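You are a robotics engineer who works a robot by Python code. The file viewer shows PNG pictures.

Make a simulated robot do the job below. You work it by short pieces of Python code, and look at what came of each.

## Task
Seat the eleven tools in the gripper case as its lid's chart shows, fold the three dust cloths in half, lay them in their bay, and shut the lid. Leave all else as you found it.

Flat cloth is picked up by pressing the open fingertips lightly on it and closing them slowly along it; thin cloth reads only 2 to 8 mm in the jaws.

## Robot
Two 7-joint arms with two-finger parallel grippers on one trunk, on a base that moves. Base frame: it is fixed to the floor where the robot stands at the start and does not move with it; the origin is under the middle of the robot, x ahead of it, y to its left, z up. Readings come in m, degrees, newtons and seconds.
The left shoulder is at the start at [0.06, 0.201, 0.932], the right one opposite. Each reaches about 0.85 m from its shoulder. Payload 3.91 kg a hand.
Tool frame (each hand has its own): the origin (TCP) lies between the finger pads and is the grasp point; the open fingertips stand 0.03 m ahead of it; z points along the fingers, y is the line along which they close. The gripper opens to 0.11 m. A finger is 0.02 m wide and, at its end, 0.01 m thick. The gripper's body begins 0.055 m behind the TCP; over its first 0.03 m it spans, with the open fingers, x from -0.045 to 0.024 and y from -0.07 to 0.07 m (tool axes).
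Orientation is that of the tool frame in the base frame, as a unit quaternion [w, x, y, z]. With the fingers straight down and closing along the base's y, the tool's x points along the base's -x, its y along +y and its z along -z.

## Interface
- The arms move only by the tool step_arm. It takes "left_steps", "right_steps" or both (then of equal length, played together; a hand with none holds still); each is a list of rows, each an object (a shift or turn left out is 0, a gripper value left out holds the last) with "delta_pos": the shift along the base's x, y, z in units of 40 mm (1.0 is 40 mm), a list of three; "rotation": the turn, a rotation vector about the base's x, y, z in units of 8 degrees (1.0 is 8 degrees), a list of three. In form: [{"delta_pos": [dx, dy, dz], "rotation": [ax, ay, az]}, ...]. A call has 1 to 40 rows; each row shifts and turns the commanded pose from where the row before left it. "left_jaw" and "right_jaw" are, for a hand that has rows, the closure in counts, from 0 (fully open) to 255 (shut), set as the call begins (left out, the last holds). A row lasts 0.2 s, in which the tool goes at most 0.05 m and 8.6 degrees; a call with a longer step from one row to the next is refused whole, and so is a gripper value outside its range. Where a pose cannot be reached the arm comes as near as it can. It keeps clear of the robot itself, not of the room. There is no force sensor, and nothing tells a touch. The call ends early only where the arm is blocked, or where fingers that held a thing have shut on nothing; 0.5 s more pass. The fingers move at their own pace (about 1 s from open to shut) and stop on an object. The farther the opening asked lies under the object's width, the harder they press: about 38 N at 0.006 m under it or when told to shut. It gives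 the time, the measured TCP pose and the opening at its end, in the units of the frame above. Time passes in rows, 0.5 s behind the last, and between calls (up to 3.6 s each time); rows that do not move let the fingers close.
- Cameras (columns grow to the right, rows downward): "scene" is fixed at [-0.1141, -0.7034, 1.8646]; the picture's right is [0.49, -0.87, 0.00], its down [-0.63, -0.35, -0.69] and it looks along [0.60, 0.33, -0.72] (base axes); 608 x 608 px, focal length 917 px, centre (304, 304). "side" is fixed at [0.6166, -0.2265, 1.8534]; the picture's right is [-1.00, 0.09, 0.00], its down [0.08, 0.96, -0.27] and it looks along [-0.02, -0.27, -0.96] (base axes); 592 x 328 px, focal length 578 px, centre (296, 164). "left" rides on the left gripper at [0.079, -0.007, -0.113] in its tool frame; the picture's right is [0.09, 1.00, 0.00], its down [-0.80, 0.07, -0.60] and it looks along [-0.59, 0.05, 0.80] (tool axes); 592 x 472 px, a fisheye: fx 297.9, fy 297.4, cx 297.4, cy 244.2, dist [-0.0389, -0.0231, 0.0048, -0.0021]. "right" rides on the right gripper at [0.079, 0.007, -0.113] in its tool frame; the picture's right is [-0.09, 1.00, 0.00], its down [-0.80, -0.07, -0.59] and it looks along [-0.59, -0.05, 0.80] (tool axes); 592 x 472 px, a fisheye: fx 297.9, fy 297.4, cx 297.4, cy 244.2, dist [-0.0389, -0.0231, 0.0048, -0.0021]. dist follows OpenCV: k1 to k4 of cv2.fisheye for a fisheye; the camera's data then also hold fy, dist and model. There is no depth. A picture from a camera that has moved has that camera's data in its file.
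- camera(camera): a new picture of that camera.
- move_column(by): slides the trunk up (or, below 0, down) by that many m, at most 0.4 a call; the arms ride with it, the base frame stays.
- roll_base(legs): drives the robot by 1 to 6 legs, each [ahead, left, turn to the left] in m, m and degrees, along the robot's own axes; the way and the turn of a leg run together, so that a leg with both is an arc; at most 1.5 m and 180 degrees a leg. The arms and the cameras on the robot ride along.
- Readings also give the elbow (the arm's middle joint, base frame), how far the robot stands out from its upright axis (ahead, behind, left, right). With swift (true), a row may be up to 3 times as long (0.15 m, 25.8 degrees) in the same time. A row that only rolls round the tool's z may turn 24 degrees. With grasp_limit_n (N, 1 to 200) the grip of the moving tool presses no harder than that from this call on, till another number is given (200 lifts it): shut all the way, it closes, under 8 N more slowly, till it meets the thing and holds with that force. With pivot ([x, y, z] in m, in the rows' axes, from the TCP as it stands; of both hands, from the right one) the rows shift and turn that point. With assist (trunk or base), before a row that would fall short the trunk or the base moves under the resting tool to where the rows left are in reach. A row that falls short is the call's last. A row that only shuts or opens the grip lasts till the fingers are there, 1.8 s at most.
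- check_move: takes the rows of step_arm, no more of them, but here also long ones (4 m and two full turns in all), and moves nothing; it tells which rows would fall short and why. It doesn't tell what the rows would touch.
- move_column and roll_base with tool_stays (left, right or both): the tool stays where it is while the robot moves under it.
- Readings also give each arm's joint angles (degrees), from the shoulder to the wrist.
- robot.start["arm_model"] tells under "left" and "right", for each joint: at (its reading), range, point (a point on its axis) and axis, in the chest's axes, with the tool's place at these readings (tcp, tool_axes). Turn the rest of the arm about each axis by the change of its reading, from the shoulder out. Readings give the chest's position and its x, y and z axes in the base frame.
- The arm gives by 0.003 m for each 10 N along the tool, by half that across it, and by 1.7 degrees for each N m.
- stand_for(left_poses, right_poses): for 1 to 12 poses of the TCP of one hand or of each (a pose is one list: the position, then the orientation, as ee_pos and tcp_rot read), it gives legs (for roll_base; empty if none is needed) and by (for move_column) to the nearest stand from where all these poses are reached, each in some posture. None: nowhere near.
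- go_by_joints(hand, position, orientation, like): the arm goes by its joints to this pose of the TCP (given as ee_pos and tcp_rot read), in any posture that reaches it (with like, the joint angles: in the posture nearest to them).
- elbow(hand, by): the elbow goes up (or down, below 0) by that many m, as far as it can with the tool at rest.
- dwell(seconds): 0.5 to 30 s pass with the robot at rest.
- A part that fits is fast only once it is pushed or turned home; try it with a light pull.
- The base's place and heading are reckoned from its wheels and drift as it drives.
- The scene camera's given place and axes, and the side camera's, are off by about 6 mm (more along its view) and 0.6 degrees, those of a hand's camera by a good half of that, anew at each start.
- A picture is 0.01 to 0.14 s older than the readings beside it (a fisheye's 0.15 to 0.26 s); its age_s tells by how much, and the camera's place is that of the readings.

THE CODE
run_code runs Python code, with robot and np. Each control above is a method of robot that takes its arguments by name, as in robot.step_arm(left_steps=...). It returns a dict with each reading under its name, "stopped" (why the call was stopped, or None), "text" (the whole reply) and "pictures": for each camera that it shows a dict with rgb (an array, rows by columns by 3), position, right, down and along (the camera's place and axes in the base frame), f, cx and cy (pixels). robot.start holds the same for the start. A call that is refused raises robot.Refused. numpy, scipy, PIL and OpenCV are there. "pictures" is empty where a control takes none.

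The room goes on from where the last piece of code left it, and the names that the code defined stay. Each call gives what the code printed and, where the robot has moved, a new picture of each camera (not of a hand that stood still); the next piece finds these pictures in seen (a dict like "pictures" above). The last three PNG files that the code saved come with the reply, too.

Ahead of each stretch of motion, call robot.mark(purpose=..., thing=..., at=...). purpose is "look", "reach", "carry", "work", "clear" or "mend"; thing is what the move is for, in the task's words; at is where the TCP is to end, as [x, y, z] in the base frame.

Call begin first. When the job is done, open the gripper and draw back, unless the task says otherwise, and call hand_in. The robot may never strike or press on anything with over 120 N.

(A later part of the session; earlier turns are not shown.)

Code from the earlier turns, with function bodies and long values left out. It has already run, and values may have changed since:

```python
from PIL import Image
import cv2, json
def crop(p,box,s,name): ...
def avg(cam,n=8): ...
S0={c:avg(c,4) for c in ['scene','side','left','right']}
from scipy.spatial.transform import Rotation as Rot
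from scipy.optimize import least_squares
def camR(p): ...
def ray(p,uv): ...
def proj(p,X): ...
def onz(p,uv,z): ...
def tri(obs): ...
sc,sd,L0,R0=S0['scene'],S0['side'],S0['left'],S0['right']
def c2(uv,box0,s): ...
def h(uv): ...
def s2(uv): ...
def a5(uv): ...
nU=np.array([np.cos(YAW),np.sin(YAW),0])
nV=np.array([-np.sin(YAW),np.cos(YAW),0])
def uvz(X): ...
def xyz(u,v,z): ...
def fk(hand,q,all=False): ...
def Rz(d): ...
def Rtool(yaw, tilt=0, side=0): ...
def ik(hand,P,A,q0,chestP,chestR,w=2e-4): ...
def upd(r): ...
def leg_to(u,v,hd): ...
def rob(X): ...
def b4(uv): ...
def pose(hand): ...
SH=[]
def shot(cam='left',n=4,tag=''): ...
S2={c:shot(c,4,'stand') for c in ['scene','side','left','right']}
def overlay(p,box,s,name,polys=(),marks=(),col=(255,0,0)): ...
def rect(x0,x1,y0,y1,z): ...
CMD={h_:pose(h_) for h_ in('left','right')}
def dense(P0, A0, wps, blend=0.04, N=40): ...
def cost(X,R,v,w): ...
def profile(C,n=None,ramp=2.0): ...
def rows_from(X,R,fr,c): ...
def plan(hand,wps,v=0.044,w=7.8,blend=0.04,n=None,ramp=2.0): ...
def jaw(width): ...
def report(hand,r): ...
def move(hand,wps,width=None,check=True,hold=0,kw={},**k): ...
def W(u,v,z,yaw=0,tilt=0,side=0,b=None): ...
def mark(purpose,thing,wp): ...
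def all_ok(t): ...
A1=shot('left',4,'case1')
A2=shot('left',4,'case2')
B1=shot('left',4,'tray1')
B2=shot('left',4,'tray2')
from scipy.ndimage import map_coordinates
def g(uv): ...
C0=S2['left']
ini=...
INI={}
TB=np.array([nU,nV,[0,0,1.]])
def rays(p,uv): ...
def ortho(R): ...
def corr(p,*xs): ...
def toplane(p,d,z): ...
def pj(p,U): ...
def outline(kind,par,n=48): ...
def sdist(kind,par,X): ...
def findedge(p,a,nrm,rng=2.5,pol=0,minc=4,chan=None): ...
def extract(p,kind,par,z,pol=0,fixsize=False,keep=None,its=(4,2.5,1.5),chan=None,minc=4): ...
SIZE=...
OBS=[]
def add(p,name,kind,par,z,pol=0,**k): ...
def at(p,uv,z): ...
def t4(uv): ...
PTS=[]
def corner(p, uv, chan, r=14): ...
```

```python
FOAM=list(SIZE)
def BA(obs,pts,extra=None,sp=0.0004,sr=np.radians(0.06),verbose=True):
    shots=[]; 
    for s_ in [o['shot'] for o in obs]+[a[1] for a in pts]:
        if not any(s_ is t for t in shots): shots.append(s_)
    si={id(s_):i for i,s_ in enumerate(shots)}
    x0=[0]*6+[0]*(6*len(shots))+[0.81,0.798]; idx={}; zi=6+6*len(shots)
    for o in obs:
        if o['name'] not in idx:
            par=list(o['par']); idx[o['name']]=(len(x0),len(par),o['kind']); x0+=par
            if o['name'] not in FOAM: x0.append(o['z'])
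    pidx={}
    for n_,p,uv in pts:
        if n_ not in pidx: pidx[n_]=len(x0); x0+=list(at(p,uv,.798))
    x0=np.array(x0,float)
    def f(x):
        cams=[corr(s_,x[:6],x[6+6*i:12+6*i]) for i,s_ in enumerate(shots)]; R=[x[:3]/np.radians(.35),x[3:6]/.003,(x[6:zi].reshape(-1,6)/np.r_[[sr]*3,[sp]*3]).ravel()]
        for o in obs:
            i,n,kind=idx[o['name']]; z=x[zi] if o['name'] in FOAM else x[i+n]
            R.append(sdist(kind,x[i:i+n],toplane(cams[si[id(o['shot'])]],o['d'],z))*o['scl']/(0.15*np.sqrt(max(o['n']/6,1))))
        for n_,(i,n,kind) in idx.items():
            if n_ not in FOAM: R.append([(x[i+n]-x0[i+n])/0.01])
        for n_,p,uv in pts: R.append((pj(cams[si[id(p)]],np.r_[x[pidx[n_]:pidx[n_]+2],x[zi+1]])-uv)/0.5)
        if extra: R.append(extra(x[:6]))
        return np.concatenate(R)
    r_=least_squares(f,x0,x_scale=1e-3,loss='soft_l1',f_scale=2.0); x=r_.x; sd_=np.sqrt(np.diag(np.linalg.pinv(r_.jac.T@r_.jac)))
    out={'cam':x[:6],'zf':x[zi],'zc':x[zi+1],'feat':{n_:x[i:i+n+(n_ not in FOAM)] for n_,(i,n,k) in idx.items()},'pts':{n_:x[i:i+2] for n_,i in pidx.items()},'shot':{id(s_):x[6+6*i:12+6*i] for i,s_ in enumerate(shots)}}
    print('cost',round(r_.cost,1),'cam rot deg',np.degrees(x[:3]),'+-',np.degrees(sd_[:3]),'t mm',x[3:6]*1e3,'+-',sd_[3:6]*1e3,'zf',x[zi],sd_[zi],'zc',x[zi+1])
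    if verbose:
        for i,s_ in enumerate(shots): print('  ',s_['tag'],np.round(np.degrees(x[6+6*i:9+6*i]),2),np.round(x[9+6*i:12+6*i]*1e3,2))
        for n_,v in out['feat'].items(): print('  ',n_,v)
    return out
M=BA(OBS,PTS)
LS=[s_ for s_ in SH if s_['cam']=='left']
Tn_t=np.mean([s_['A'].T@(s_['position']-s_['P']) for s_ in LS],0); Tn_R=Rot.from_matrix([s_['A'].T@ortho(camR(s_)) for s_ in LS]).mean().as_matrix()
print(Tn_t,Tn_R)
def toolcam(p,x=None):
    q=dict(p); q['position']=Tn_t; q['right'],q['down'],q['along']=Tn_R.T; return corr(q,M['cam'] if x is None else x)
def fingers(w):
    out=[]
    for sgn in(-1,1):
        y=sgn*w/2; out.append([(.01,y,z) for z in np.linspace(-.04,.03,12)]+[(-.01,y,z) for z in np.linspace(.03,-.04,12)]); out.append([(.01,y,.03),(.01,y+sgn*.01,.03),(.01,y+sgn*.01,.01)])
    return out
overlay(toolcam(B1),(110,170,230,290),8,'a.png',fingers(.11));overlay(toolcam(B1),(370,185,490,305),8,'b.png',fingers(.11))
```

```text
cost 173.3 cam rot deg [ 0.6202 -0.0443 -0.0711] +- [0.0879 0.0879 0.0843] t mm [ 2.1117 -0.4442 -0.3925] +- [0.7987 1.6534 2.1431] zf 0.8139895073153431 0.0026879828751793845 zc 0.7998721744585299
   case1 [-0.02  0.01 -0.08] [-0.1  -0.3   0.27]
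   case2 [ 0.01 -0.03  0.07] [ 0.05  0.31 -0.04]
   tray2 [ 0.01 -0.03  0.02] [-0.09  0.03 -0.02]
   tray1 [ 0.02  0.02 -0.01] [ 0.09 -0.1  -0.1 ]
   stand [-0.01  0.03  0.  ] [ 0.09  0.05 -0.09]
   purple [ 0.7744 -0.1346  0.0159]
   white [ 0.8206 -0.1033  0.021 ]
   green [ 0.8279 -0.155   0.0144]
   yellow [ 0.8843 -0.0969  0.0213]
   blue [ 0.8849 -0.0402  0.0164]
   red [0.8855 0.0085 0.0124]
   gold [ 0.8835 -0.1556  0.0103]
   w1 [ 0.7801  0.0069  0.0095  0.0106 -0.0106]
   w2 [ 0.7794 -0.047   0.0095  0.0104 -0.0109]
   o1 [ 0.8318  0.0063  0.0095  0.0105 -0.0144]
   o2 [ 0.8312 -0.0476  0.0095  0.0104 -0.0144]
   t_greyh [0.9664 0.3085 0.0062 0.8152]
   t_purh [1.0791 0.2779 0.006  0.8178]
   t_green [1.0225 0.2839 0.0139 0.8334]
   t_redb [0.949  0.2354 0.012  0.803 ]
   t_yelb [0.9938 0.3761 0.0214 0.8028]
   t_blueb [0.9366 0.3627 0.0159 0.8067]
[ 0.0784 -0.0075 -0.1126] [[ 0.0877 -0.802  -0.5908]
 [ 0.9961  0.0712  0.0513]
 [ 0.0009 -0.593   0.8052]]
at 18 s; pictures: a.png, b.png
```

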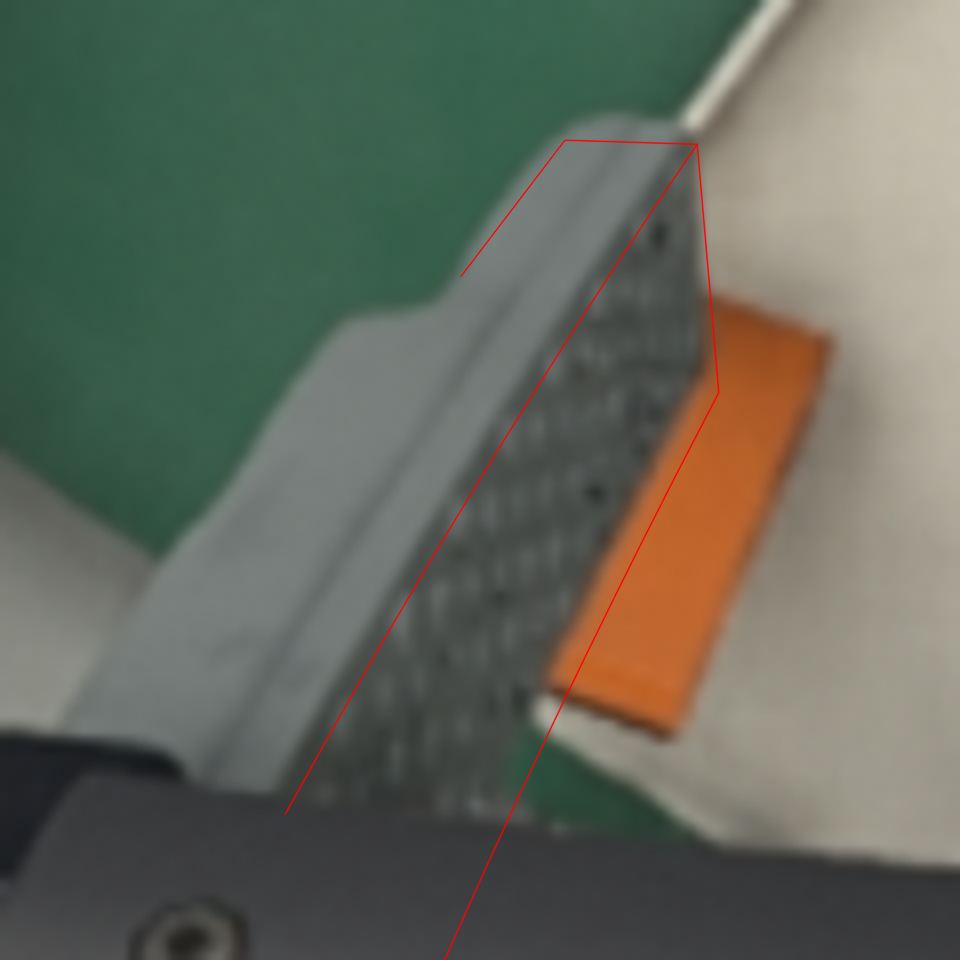

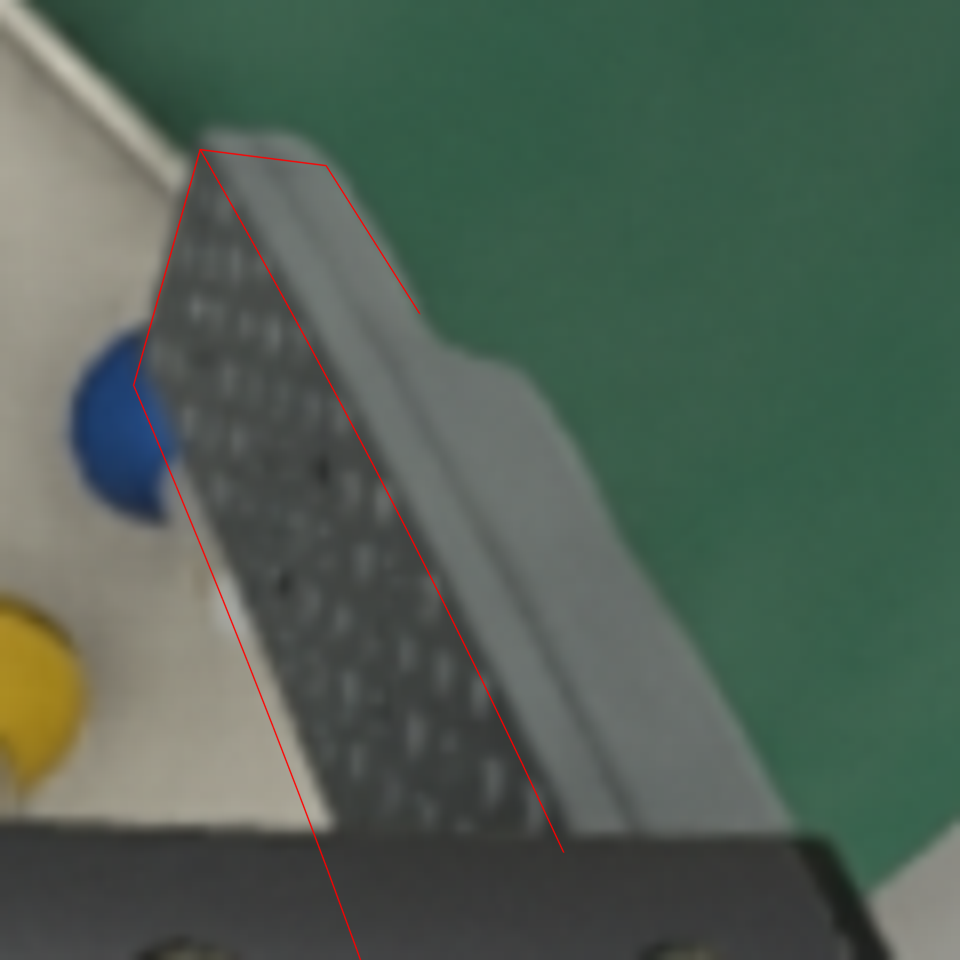

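```python
def line_edges(p,tc,X0,X1,n=14,rng=4,chan=None,minc=6):
    X=np.linspace(X0,X1,n); a=proj(tc,X); T=proj(tc,X+1e-4*(np.array(X1)-X0)/np.linalg.norm(np.array(X1)-X0))-a; nr=np.c_[-T[:,1],T[:,0]]; nr/=np.linalg.norm(nr,axis=1)[:,None]
    e,ok,g1=findedge(p,a,nr,rng,0,minc,chan); off=((e-a)*nr).sum(1); med=np.median(off[ok]); tt=np.arange(n)
    c=np.polyfit(tt[ok&(np.abs(off-med)<1)],off[ok&(np.abs(off-med)<1)],1); ok&=np.abs(off-np.polyval(c,tt))<0.4
    return e[ok],off[ok]
FE=[]
for p in (B2,A2,R0 if False else L0):
    tc=toolcam(p)
    for sg in(-1,1):
        y=sg*.055
        for nm,X0,X1 in [('far',(-.009,y,.024),(-.009,y,-.002)),('tip',(.007,y,.03),(-.006,y,.03)),('near',(.01,y,.025),(.01,y,-.025)),('tipn',(.011,y+sg*.0012,.03),(.011,y+sg*.005,.03))]:
            try:
                e,off=line_edges(p,tc,np.array(X0),np.array(X1),rng=3); print(p.get('tag','L0'),sg,nm,len(e),np.round(off[[0,-1]],2)); FE.append((p.get('tag','L0'),sg,nm,e))
            except Exception as ex: print(nm,ex)
im=np.array(Image.fromarray(B2['rgb']).crop((110,170,490,305)).resize((1520,540),Image.BICUBIC))
for tg,sg,nm,e in FE:
    for q in e: cv2.circle(im,tuple(int(round(a)) for a in (q+.5-[110,170])*4-.5),1,{'tray2':(255,0,0),'case2':(0,255,0),'L0':(0,0,255)}[tg],-1)
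Image.fromarray(im).save('a.png')
```

```text
tray2 -1 far 13 [1.9  1.94]
tray2 -1 tip 14 [0.64 0.92]
tray2 -1 near 13 [2.49 2.96]
tray2 -1 tipn 14 [0.94 1.7 ]
tray2 1 far 10 [-1.11 -0.97]
tray2 1 tip 14 [0.78 0.61]
tray2 1 near 5 [1.97 2.89]
tray2 1 tipn 14 [-0.79 -1.34]
case2 -1 far 13 [1.95 1.93]
case2 -1 tip 12 [0.58 0.66]
case2 -1 near 14 [2.43 2.82]
case2 -1 tipn 13 [0.9  1.83]
case2 1 far 10 [-1.06 -1.02]
case2 1 tip 12 [0.72 0.3 ]
case2 1 near 9 [-1.34 -1.61]
case2 1 tipn 3 [1.8 2.4]
L0 -1 far 12 [1.92 1.51]
L0 -1 tip 14 [0.57 0.79]
L0 -1 near 12 [2.35 2.86]
L0 -1 tipn 14 [0.73 1.74]
L0 1 far 7 [-1.12 -1.04]
L0 1 tip 14 [0.59 0.5 ]
L0 1 near 8 [-1.31 -1.6 ]
L0 1 tipn 14 [-0.82 -1.37]
at 18 s; pictures: a.png
```

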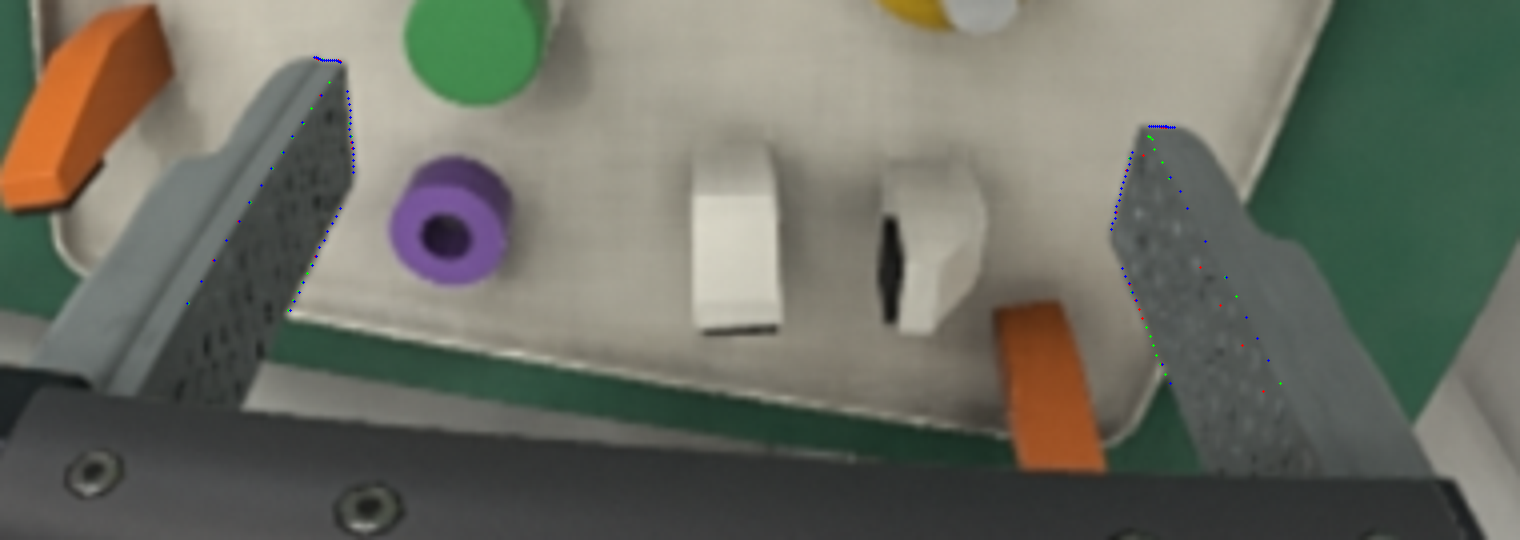

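```python
FEu=[(sg,nm,rays(B2,e)) for tg,sg,nm,e in FE if (tg=='case2' and nm!='tipn') or (tg=='L0' and nm=='tipn')]
def fing_res(x,ret=False):
    tc=toolcam(B2,x); R=camR(tc); o=tc['position']; 
    def res(hw,gap,tip):
        out=[]
        for sg,nm,d in FEu:
            D=d@R.T; y=sg*gap
            P0_,ax={'far':((-hw,y,0),(0,0,1)),'near':((hw,y,0),(0,0,1)),'tip':((0,y,tip),(1,0,0)),'tipn':((hw,0,tip),(0,1,0))}[nm]
            n=np.cross(np.array(P0_)-o,ax); n/=np.linalg.norm(n); out.append((D@n)*298/(0.35*np.sqrt(len(d)/2)))
        return np.r_[np.concatenate(out),(hw-.01)/.0005,(gap-.055)/.0002,(tip-.03)/.0004]
    th=np.array([.01,.055,.03]); r0=res(*th); J=np.array([(res(*(th+1e-5*e))-r0)/1e-5 for e in np.eye(3)]).T; dth=-np.linalg.lstsq(J,r0,rcond=None)[0]
    if ret: print('finger',th+dth,((r0+J@dth)**2).sum())
    return r0+J@dth
M=BA(OBS,PTS,fing_res); fing_res(M['cam'],True)
def cal(p): return corr(p,M['cam'],M['shot'].get(id(p),np.zeros(6)))
overlay(toolcam(B1),(110,170,490,305),4,'a.png',fingers(.11))
```

```text
cost 179.9 cam rot deg [ 0.6567  0.0232 -0.105 ] +- [0.0791 0.079  0.0508] t mm [ 2.1396  1.4824 -0.1089] +- [0.2425 0.3499 0.7189] zf 0.8143095996119875 0.0009186631878259334 zc 0.8001673602639926
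   case1 [-0.    0.04 -0.08] [ 0.36 -0.57  0.12]
   case2 [ 0.01 -0.04  0.06] [-0.26  0.1   0.01]
   tray2 [ 0.02 -0.02  0.02] [ 0.04 -0.12 -0.14]
   tray1 [ 0.03 -0.02 -0.02] [-0.28 -0.05 -0.17]
   stand [-0.01  0.04 -0.  ] [ 0.08  0.06 -0.15]
   purple [ 0.776  -0.1348  0.0159]
   white [ 0.8222 -0.1034  0.0211]
   green [ 0.8296 -0.1552  0.0144]
   yellow [ 0.886  -0.097   0.0213]
   blue [ 0.8866 -0.0401  0.0164]
   red [0.8872 0.0087 0.0125]
   gold [ 0.8853 -0.1557  0.0103]
   w1 [ 0.7815  0.0069  0.0095  0.0106 -0.0095]
   w2 [ 0.7809 -0.047   0.0095  0.0105 -0.0098]
   o1 [ 0.8333  0.0064  0.0095  0.0106 -0.0134]
   o2 [ 0.8328 -0.0476  0.0096  0.0105 -0.0133]
   t_greyh [0.9676 0.3092 0.0062 0.8163]
   t_purh [1.0809 0.2785 0.006  0.8178]
   t_green [1.0236 0.2847 0.0139 0.8345]
   t_redb [0.9502 0.2361 0.012  0.8041]
   t_yelb [0.9949 0.3768 0.0214 0.8039]
   t_blueb [0.9378 0.3635 0.016  0.8067]
finger [0.0096 0.0552 0.03  ] 6.9829953320301
at 18 s; pictures: a.png
```

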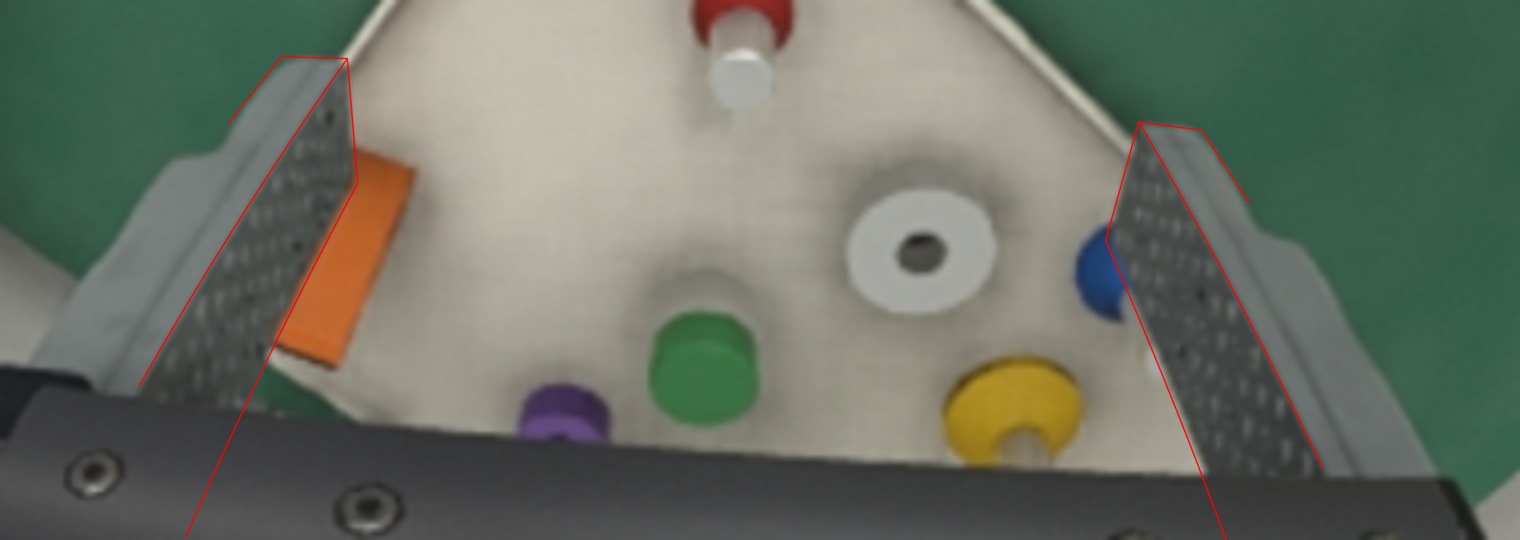

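```python
def register(p,x0=None,names=FOAM,extra=(),pts=(),zf=None,feat=None):
    # 6-dof correction of a camera against the known pockets (and further points)
    zf=M['zf'] if zf is None else zf; feat=feat or M['feat']; x=np.zeros(6) if x0 is None else x0.copy()
    for it in range(2):
        q=corr(p,x); ob=[]
        for k in names:
            o=extract(q,SIZE[k][0],feat[k],zf,SIZE[k][2],its=(2,1.2))
            if o and o['n']>24: ob.append((k,o))
        def f(x):
            q=corr(p,x); R=[x/np.r_[[.02]*3,[.02]*3]]
            for k,o in ob: R.append(sdist(o['kind'],feat[k],toplane(q,o['d'],zf))*o['scl']/(0.15*np.sqrt(o['n']/6)))
            for U,uv,s_ in pts: R.append((pj(q,U)-uv)/s_)
            return np.concatenate(R)
        x=least_squares(f,x,x_scale=1e-3,loss='soft_l1',f_scale=2).x
    print(np.degrees(x[:3]),x[3:]*1e3,[np.round(pj(corr(p,x),U)-uv,1) for U,uv,s_ in pts]); return x
F=M['feat']; zc=M['zc']; zf=M['zf']
scn=S2['scene']; scT=S0['scene']
CP={k:np.r_[v,zc] for k,v in M['pts'].items()}
def cs(p,uv,ch): return corner(p,uv,ch)
spts=[(CP['y_fl'],cs(scT,s2((288,464)),[1,0,-.5]),.5),(CP['y_fr'],cs(scn,(239,306),[1,0,-.5]),.5),(CP['p_fl'],cs(scn,(278,336),[1,0,0]),.5),(CP['p_fr'],cs(scn,(392,435),[1,0,0]),.5),(CP['w_fl'],cs(scn,(431,466),[1,0,0]),.5),(CP['w_fr'],cs(scn,(590,585),[1,0,0]),.7),
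 (F['t_greyh'][[0,1,3]],a5((451,481)),.4),(F['t_purh'][[0,1,3]],a5((732,385)),.5),(F['t_green'][[0,1,3]],a5((608,403)),.5),(np.r_[F['purple'][:2],zf],s2((732,710)),.5),(np.r_[F['red'][:2],zf],c2((442,202),(260,230),5),.5)]
x=least_squares(lambda x:np.r_[np.concatenate([(pj(corr(scn,x),U)-uv)/s_ for U,uv,s_ in spts]),x/.02],np.zeros(6),x_scale=1e-3).x
XSC=register(scn,x,pts=spts)
dpts=[(CP['p_fr'],cs(sd,h((715,520)),[1,0,0]),.5),(CP['w_fl'],cs(sd,h((737,427)),[1,0,0]),.5),(CP['w_fr'],cs(sd,h((791,131)),[1,0,0]),.5),(np.r_[F['purple'][:2],zf],h((582,655)),.5),(np.r_[F['blue'][:2],zf],h((396,757)),.5),(np.r_[F['gold'][:2],zf],h((440,595)),.5)]
x=least_squares(lambda x:np.r_[np.concatenate([(pj(corr(sd,x),U)-uv)/s_ for U,uv,s_ in dpts]),x/.02],np.zeros(6),x_scale=1e-3).x
XSD=register(sd,x,names=['purple','white','green','yellow','blue','gold','w2','o2'],pts=dpts)
SC=corr(scT,XSC); SD=corr(sd,XSD); b1,b2,a2,a1=cal(B1),cal(B2),cal(A2),cal(A1)
T={'red top':[(b1,g((768,494))),(b2,t4((280,181))),(SC,a5((550,534)))],'blue top':[(b2,t4((1028,204))),(SC,a5((288,392)))],'yel top':[(b2,t4((1021,517))),(SC,a5((380,311)))],
'gold tip':[(b2,t4((1494,381))),(SC,a5((134,253)))],'gold shoulder':[(b2,t4((1431,346))),(SC,a5((140,311)))],'or_r top':[(b2,t4((74,716))),(SC,a5((846,410))),(b1,g((485,672)))],'w2 top':[(b2,t4((779,838))),(SC,a5((590,255)))],'w1 top':[(b2,t4((960,806))),(SC,a5((505,226)))],
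'or_r base back-left':[(b2,t4((195,523))),(b1,g((556,552)))],'pegP':[(a1,g((679,445))),(a2,g((422,207))),(SC,c2((533,577),(260,230),5))],'pegW':[(a2,c2((399,581),(130,30),5)),(SC,c2((560,440),(260,230),5))]}
for k,o in T.items(): X,e=tri(o); print(k,uvz(X),e)
crop(SC,(180,80,360,210),8,'a.png'); crop(A2,(470,250,592,375),10,'b.png')
```

```text
[0.1518 0.4802 0.5723] [-6.4392 15.3721  0.9746] [array([-0.2, -0. ]), array([-0.2, -0.1]), array([-0.3,  0. ]), array([-0.2, -0.3]), array([-0.1, -0.1]), array([0.5, 0.5]), array([ 0.3, -0.1]), array([-0.1, -0.4]), array([0.2, 0.3]), array([ 0. , -0.3]), array([ 0., -0.])]
[-0.2455  0.8155  0.6613] [  5.4336 -13.326    8.1102] [array([-0.1,  0.2]), array([ 0.1, -0. ]), array([ 0.4, -0.4]), array([ 0. , -0.1]), array([-0.2,  0. ]), array([ 0., -0.])]
red top [0.9497 0.2362 0.8433] [array([ 0.4, -0.3]), array([ 0.3, -0.3]), array([ 0.4, -0.2])]
blue top [0.9378 0.364  0.8424] [array([-0.,  0.]), array([-0., -0.])]
yel top [0.9942 0.3765 0.8435] [array([ 0.2, -0.2]), array([ 0.1, -0. ])]
gold tip [0.9401 0.4526 0.8576] [array([-0.2,  0. ]), array([-0.1, -0. ])]
gold shoulder [0.9402 0.453  0.8313] [array([-0.3,  0. ]), array([-0.1, -0.1])]
or_r top [1.056  0.1961 0.8627] [array([-0.3,  0.8]), array([ 0. , -0.1]), array([ 0.5, -0.7])]
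w2 top [1.0717 0.3456 0.8456] [array([-0.2,  0.4]), array([-0.1,  0.1])]
w1 top [1.0578 0.3796 0.8474] [array([-1.2,  2.2]), array([-0.9,  0.6])]
or_r base back-left [1.0375 0.1986 0.802 ] [array([-0.1,  0.1]), array([ 0.1, -0.1])]
pegP [ 0.776  -0.1347  0.8357] [array([0.4, 0.3]), array([ 0.2, -1. ]), array([ 0.2, -0. ])]
pegW [ 0.8218 -0.1029  0.8362] [array([ 0.2, -0.4]), array([ 0.2, -0.1])]
at 18 s; pictures: a.png, b.png
```

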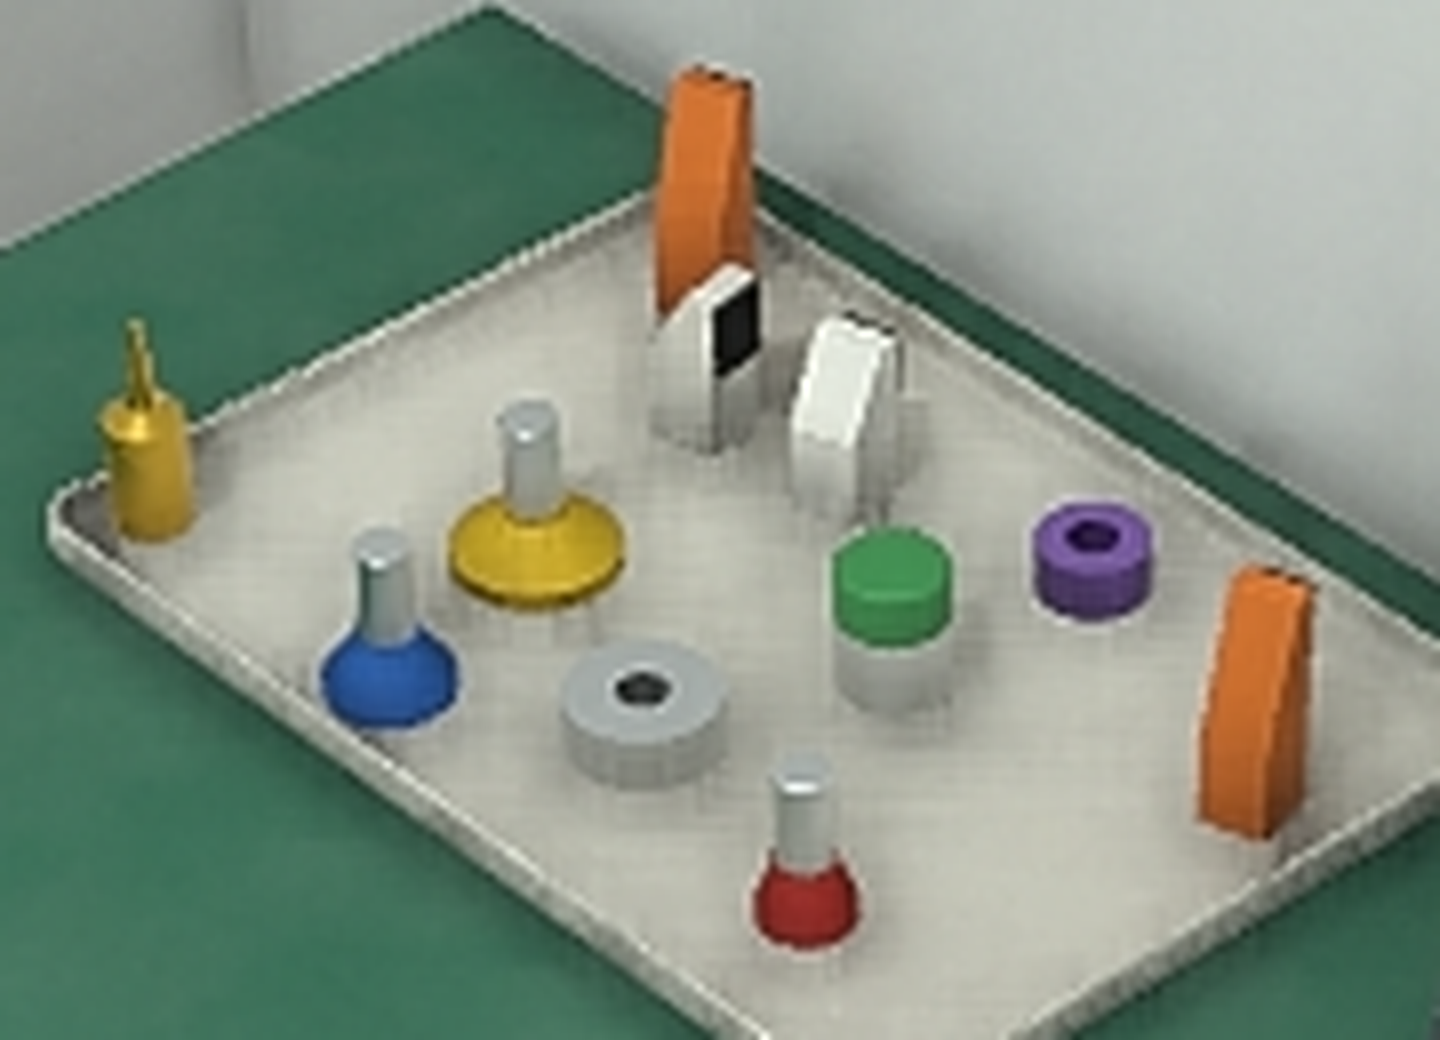

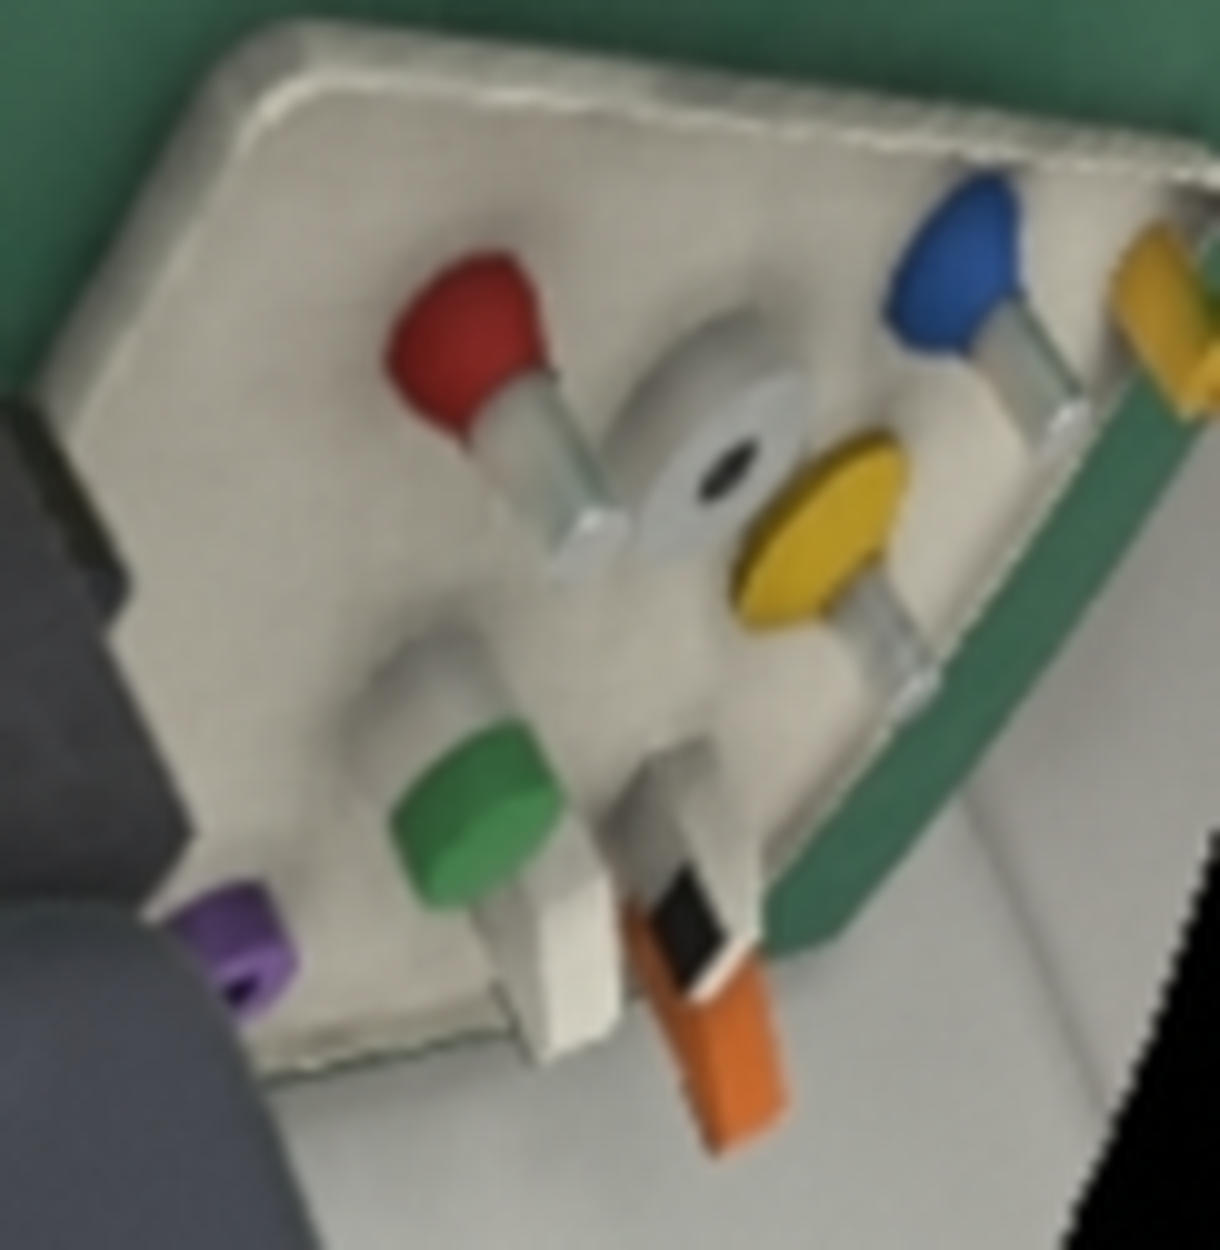

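```python
TN={'left':(Tn_t,Tn_R)}
def tpose(p):
    t_,R_=TN[p['cam']]; A=ortho(camR(p))@R_.T; return np.array(p['position'])-A@t_,A
def look(tag,hand='left',n=4,sync=True):
    p=shot(hand,n,tag); P,A=tpose(p); e=P-CMD[hand][0]; er=np.degrees(Rot.from_matrix(A@CMD[hand][1].T).as_rotvec())
    print(f"  [{tag}] cam-pose uvz={uvz(P)} err_mm={np.round(uvz(e)*1000,2)} rot={np.round(uvz(er),2)}")
    if sync: CMD[hand]=(P,A)
    return p
CMD['left']=tpose(B2)
wp=W(0.950,0.2362,0.851,0); mark('reach','red suction cup',wp)
r=move('left',[W(0.950,0.2362,0.905,0,b=0.03),wp],width=0.036); G=look('red pre')
def circ(c,r_,z,n=48): a=np.linspace(0,2*np.pi,n+1); return np.c_[c[0]+r_*np.cos(a),c[1]+r_*np.sin(a),np.full(n+1,z)]@TB
overlay(cal(G),(220,120,380,290),7,'a.png',[circ([.950,.2362],.012,.804),circ([.950,.2362],.007,.8433)])
```

```text
left t=20.0 uvz=[0.9502 0.2357 0.8508] err_mm=[ 0.2 -0.5 -0.2] rot=[-0.02 -0.11  0.12] w=0.0362 q=[41.2, 42.5, -20.9, 88.5, 4.8, 34.1, -1.7] chest=[0.3325, 0.0939, 1.1319] stop=None {"left joints allow a turn about the tool's z of": [210.0, -210.0]}
  [red pre] cam-pose uvz=[0.9501 0.2358 0.8506] err_mm=[ 0.11 -0.44 -0.4 ] rot=[ 0.02 -0.09  0.05]
at 20 s; pictures: scene, left, side, a.png
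```

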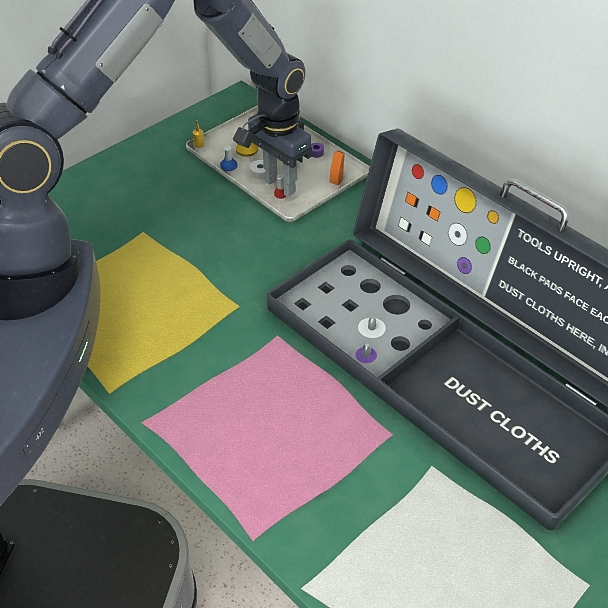

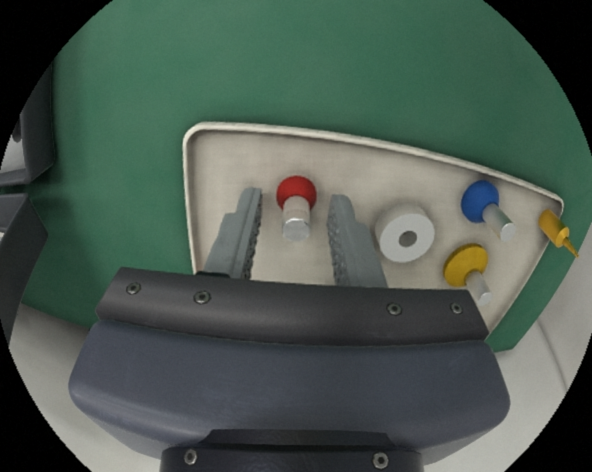

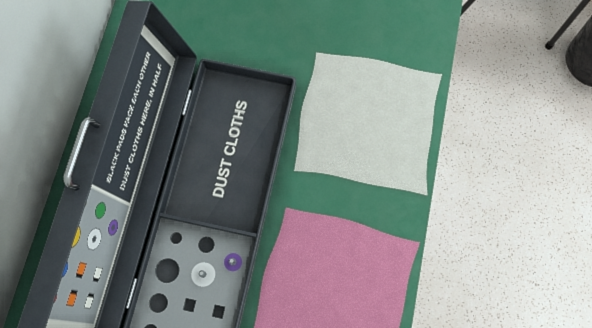

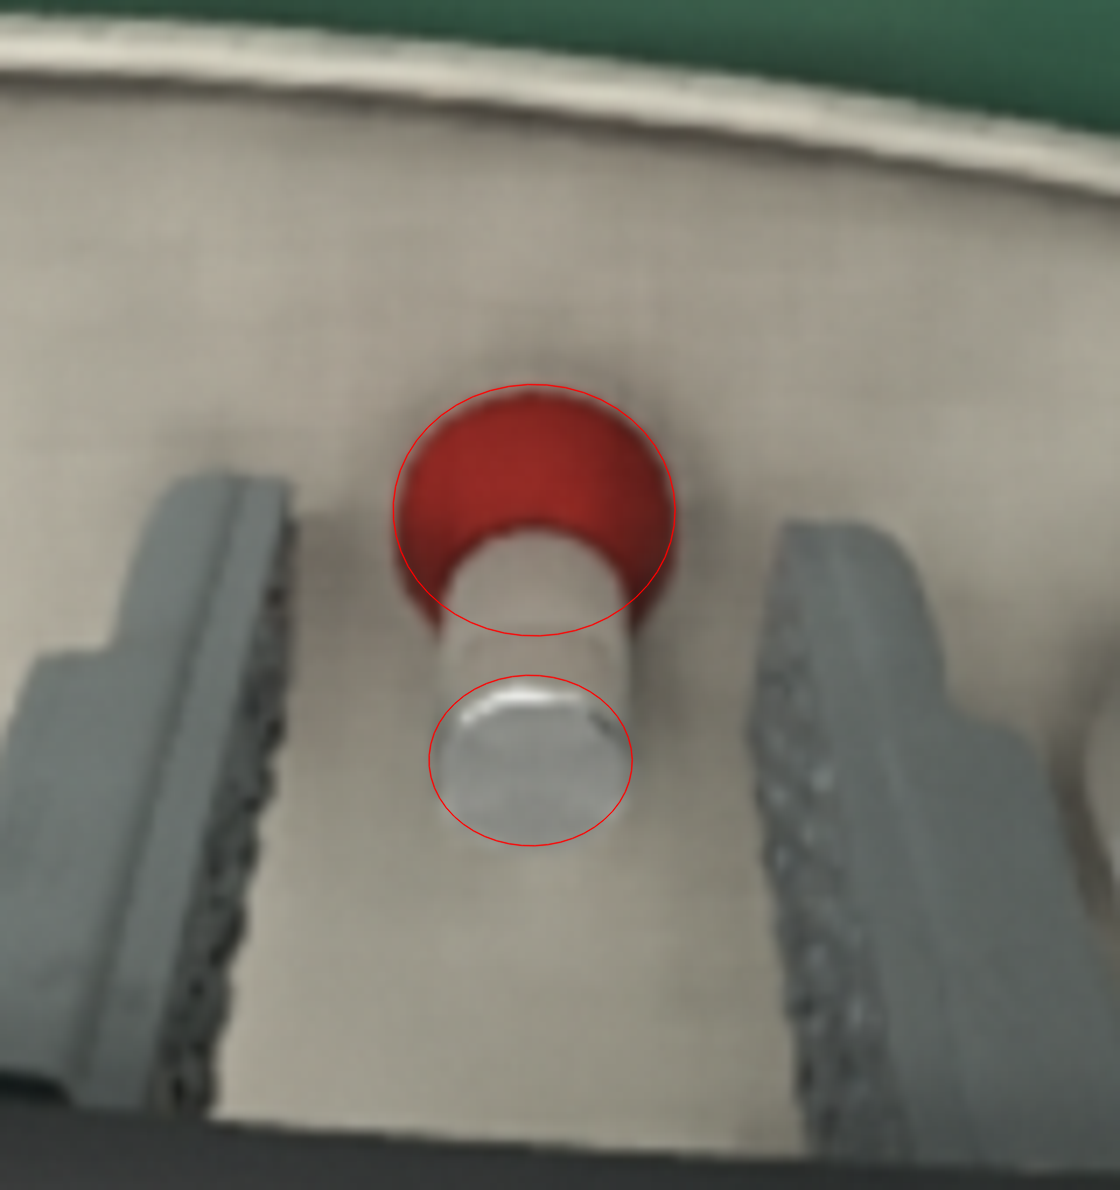

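```python
from scipy.spatial import ConvexHull
def vframe(p,C):
    c=TB.T@C-p['position']; c=np.linalg.inv(camR(p))@c; c/=np.linalg.norm(c); a=np.cross([0,1,0],c); a/=np.linalg.norm(a); return np.array([a,np.cross(c,a),c])
def vpt(p,V,U):
    c=(U@TB-p['position'])@camR(p)@V.T; return p['f']*c[:,:2]/c[:,2:]
def hull_edges(p,U,chan,pol,rng=2,step=1.5,keep=None,minc=6):
    V=vframe(p,U.mean(0)); Y=vpt(p,V,U); H=ConvexHull(Y); Yh=Y[H.vertices]; Uh=U[H.vertices]; Yh=np.vstack([Yh,Yh[:1]]); Uh=np.vstack([Uh,Uh[:1]])
    s=np.r_[0,np.cumsum(np.linalg.norm(np.diff(Yh,axis=0),axis=1))]; t=np.arange(0,s[-1],step)
    I=lambda t:np.array([np.interp(t%s[-1],s,Uh[:,k]) for k in range(3)]).T
    Us=I(t); a=pj(p,Us); T_=pj(p,I(t+.7))-pj(p,I(t-.7)); nr=np.c_[T_[:,1],-T_[:,0]]; nr/=np.linalg.norm(nr,axis=1)[:,None]
    nr*=np.sign(((a-a.mean(0))*nr).sum(1))[:,None]
    e,ok,g1=findedge(p,a,nr,rng,pol,minc,chan)
    if keep is not None: ok&=keep(p,Us,e,nr)
    d=rays(p,e[ok])@V.T
    return dict(p=p,V=V,e=e[ok],y=p['f']*d[:,:2]/d[:,2:])
def hull_res(o,U):
    H=ConvexHull(vpt(o['p'],o['V'],U)); return (o['y']@H.equations[:,:2].T+H.equations[:,2]).max(1)
def col_at(p,a): return np.stack([map_coordinates(p['rgb'][...,c].astype(float),[a[:,1],a[:,0]],order=1,mode='nearest') for c in range(3)],-1)
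def hullfit(views,model,x0,sig,chan,pol,keep=None,its=(2.5,1.5,1.2),minc=6,s_=0.2):
    x0=np.array(x0,float); sig=np.array(sig,float); x=x0.copy(); fr=sig>0
    for rng in its:
        ob=[hull_edges(p,model(x),chan,pol,rng,keep=keep,minc=minc) for p in views]; ob=[o for o in ob if len(o['e'])>4]
        def f(y):
            xx=x0.copy(); xx[fr]=y; U=model(xx); return np.r_[np.concatenate([hull_res(o,U)/(s_*np.sqrt(max(1,len(o['e'])/10))) for o in ob]),(y-x0[fr])/sig[fr]]
        r_=least_squares(f,x[fr],x_scale=np.minimum(sig[fr],1e-2),loss='cauchy',f_scale=1.0); x[fr]=r_.x
    sd_=np.zeros(len(x)); sd_[fr]=np.sqrt(np.diag(np.linalg.pinv(r_.jac.T@r_.jac)))
    print('  fit',np.round(x,5),'sd mm',np.round(sd_*1e3,2),[(o['p'].get('tag'),len(o['e']),round(float(np.median(np.abs(hull_res(o,model(x))))),2)) for o in ob])
    return x,ob
ANG=np.linspace(0,2*np.pi,72,endpoint=False); CS=np.c_[np.cos(ANG),np.sin(ANG)]
def revolve(c,prof): return np.vstack([np.c_[c[0]+r_*CS[:,0],c[1]+r_*CS[:,1],np.full(72,z)] for r_,z in prof])
def show(ob,U,name,s=8,half=45,extra=()):
    ims=[]
    for o in ob:
        p=o['p']; c=pj(p,U.mean(0)); x0,y0=int(c[0]-half),int(c[1]-half); im=np.array(Image.fromarray(p['rgb']).crop((x0,y0,x0+2*half,y0+2*half)).resize((2*half*s,2*half*s),Image.BICUBIC))
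        px=lambda a:np.round(((a+.5-[x0,y0])*s-.5)*16).astype(np.int32)
        cv2.polylines(im,[px(pj(p,U[ConvexHull(vpt(p,o['V'],U)).vertices]))],True,(0,255,255),1,cv2.LINE_AA,4)
        for E in extra: cv2.polylines(im,[px(pj(p,E))],True,(255,0,255),1,cv2.LINE_AA,4)
        for q in px(o['e']): cv2.circle(im,tuple(int(a) for a in q),24,(0,255,0),-1,cv2.LINE_AA,4)
        ims.append(im)
    while len(ims)%2 and len(ims)>1: ims.append(ims[0]*0)
    Image.fromarray(ims[0] if len(ims)==1 else np.vstack([np.hstack(ims[i:i+2]) for i in range(0,len(ims),2)])).save(name)
ZT=0.802
def cupmodel(x): return revolve(x[:2],[(x[2]-x[3],ZT),(x[2],ZT+x[4]),(x[2]-x[7],ZT+x[5]),(x[6],ZT+0.016)])
LUM=[.3,.59,.11]
def cupkeep(p,Us,e,nr): return Us[:,2]<ZT+0.012
g_=cal(G)
xr,ob=hullfit([g_,b1,b2,a2],cupmodel,[.950,.2362,.0118,.0003,.002,.005,.007,0.0002],[.003,.003,.002,.001,.002,.003,.002,.001],LUM,1,cupkeep); show(ob,cupmodel(xr),'a.png',s=8,half=36)
xy_,ob=hullfit([g_,b2,a2],cupmodel,[.9945,.3767,.021,.001,.002,.005,.008,0.0005],[.003,.003,.002,.002,.002,.003,.002,.001],[-.2,0,1],1,cupkeep); show(ob,cupmodel(xy_),'b.png',s=8,half=36)
xb,ob=hullfit([g_,b2,a2],cupmodel,[.9378,.3637,.016,.001,.002,.005,.008,0.0005],[.003,.003,.002,.002,.002,.003,.002,.001],LUM,1,cupkeep); show(ob,cupmodel(xb),'c.png',s=8,half=36)
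```

```text
fit [0.9501 0.2363 0.0118 0.0012 0.0023 0.0074 0.0072 0.0001] sd mm [0.07 0.05 0.09 0.26 0.35 0.45 1.53 0.14] [('red pre', 65, 0.13), ('tray1', 44, 0.34), ('tray2', 50, 0.09), ('case2', 26, 0.21)]
  fit [0.9948 0.3763 0.021  0.0015 0.0015 0.006  0.0074 0.0002] sd mm [0.17 0.16 0.18 0.23 0.28 0.29 1.78 0.25] [('red pre', 84, 0.2), ('tray2', 91, 0.2), ('case2', 32, 0.35)]
  fit [ 0.9381  0.3635  0.0158  0.0022  0.0012  0.0061  0.008  -0.0001] sd mm [0.11 0.19 0.18 0.57 0.22 0.4  0.85 0.27] [('red pre', 71, 0.24), ('tray2', 72, 0.25), ('case2', 24, 0.35)]
at 20 s; pictures: a.png, b.png, c.png
```

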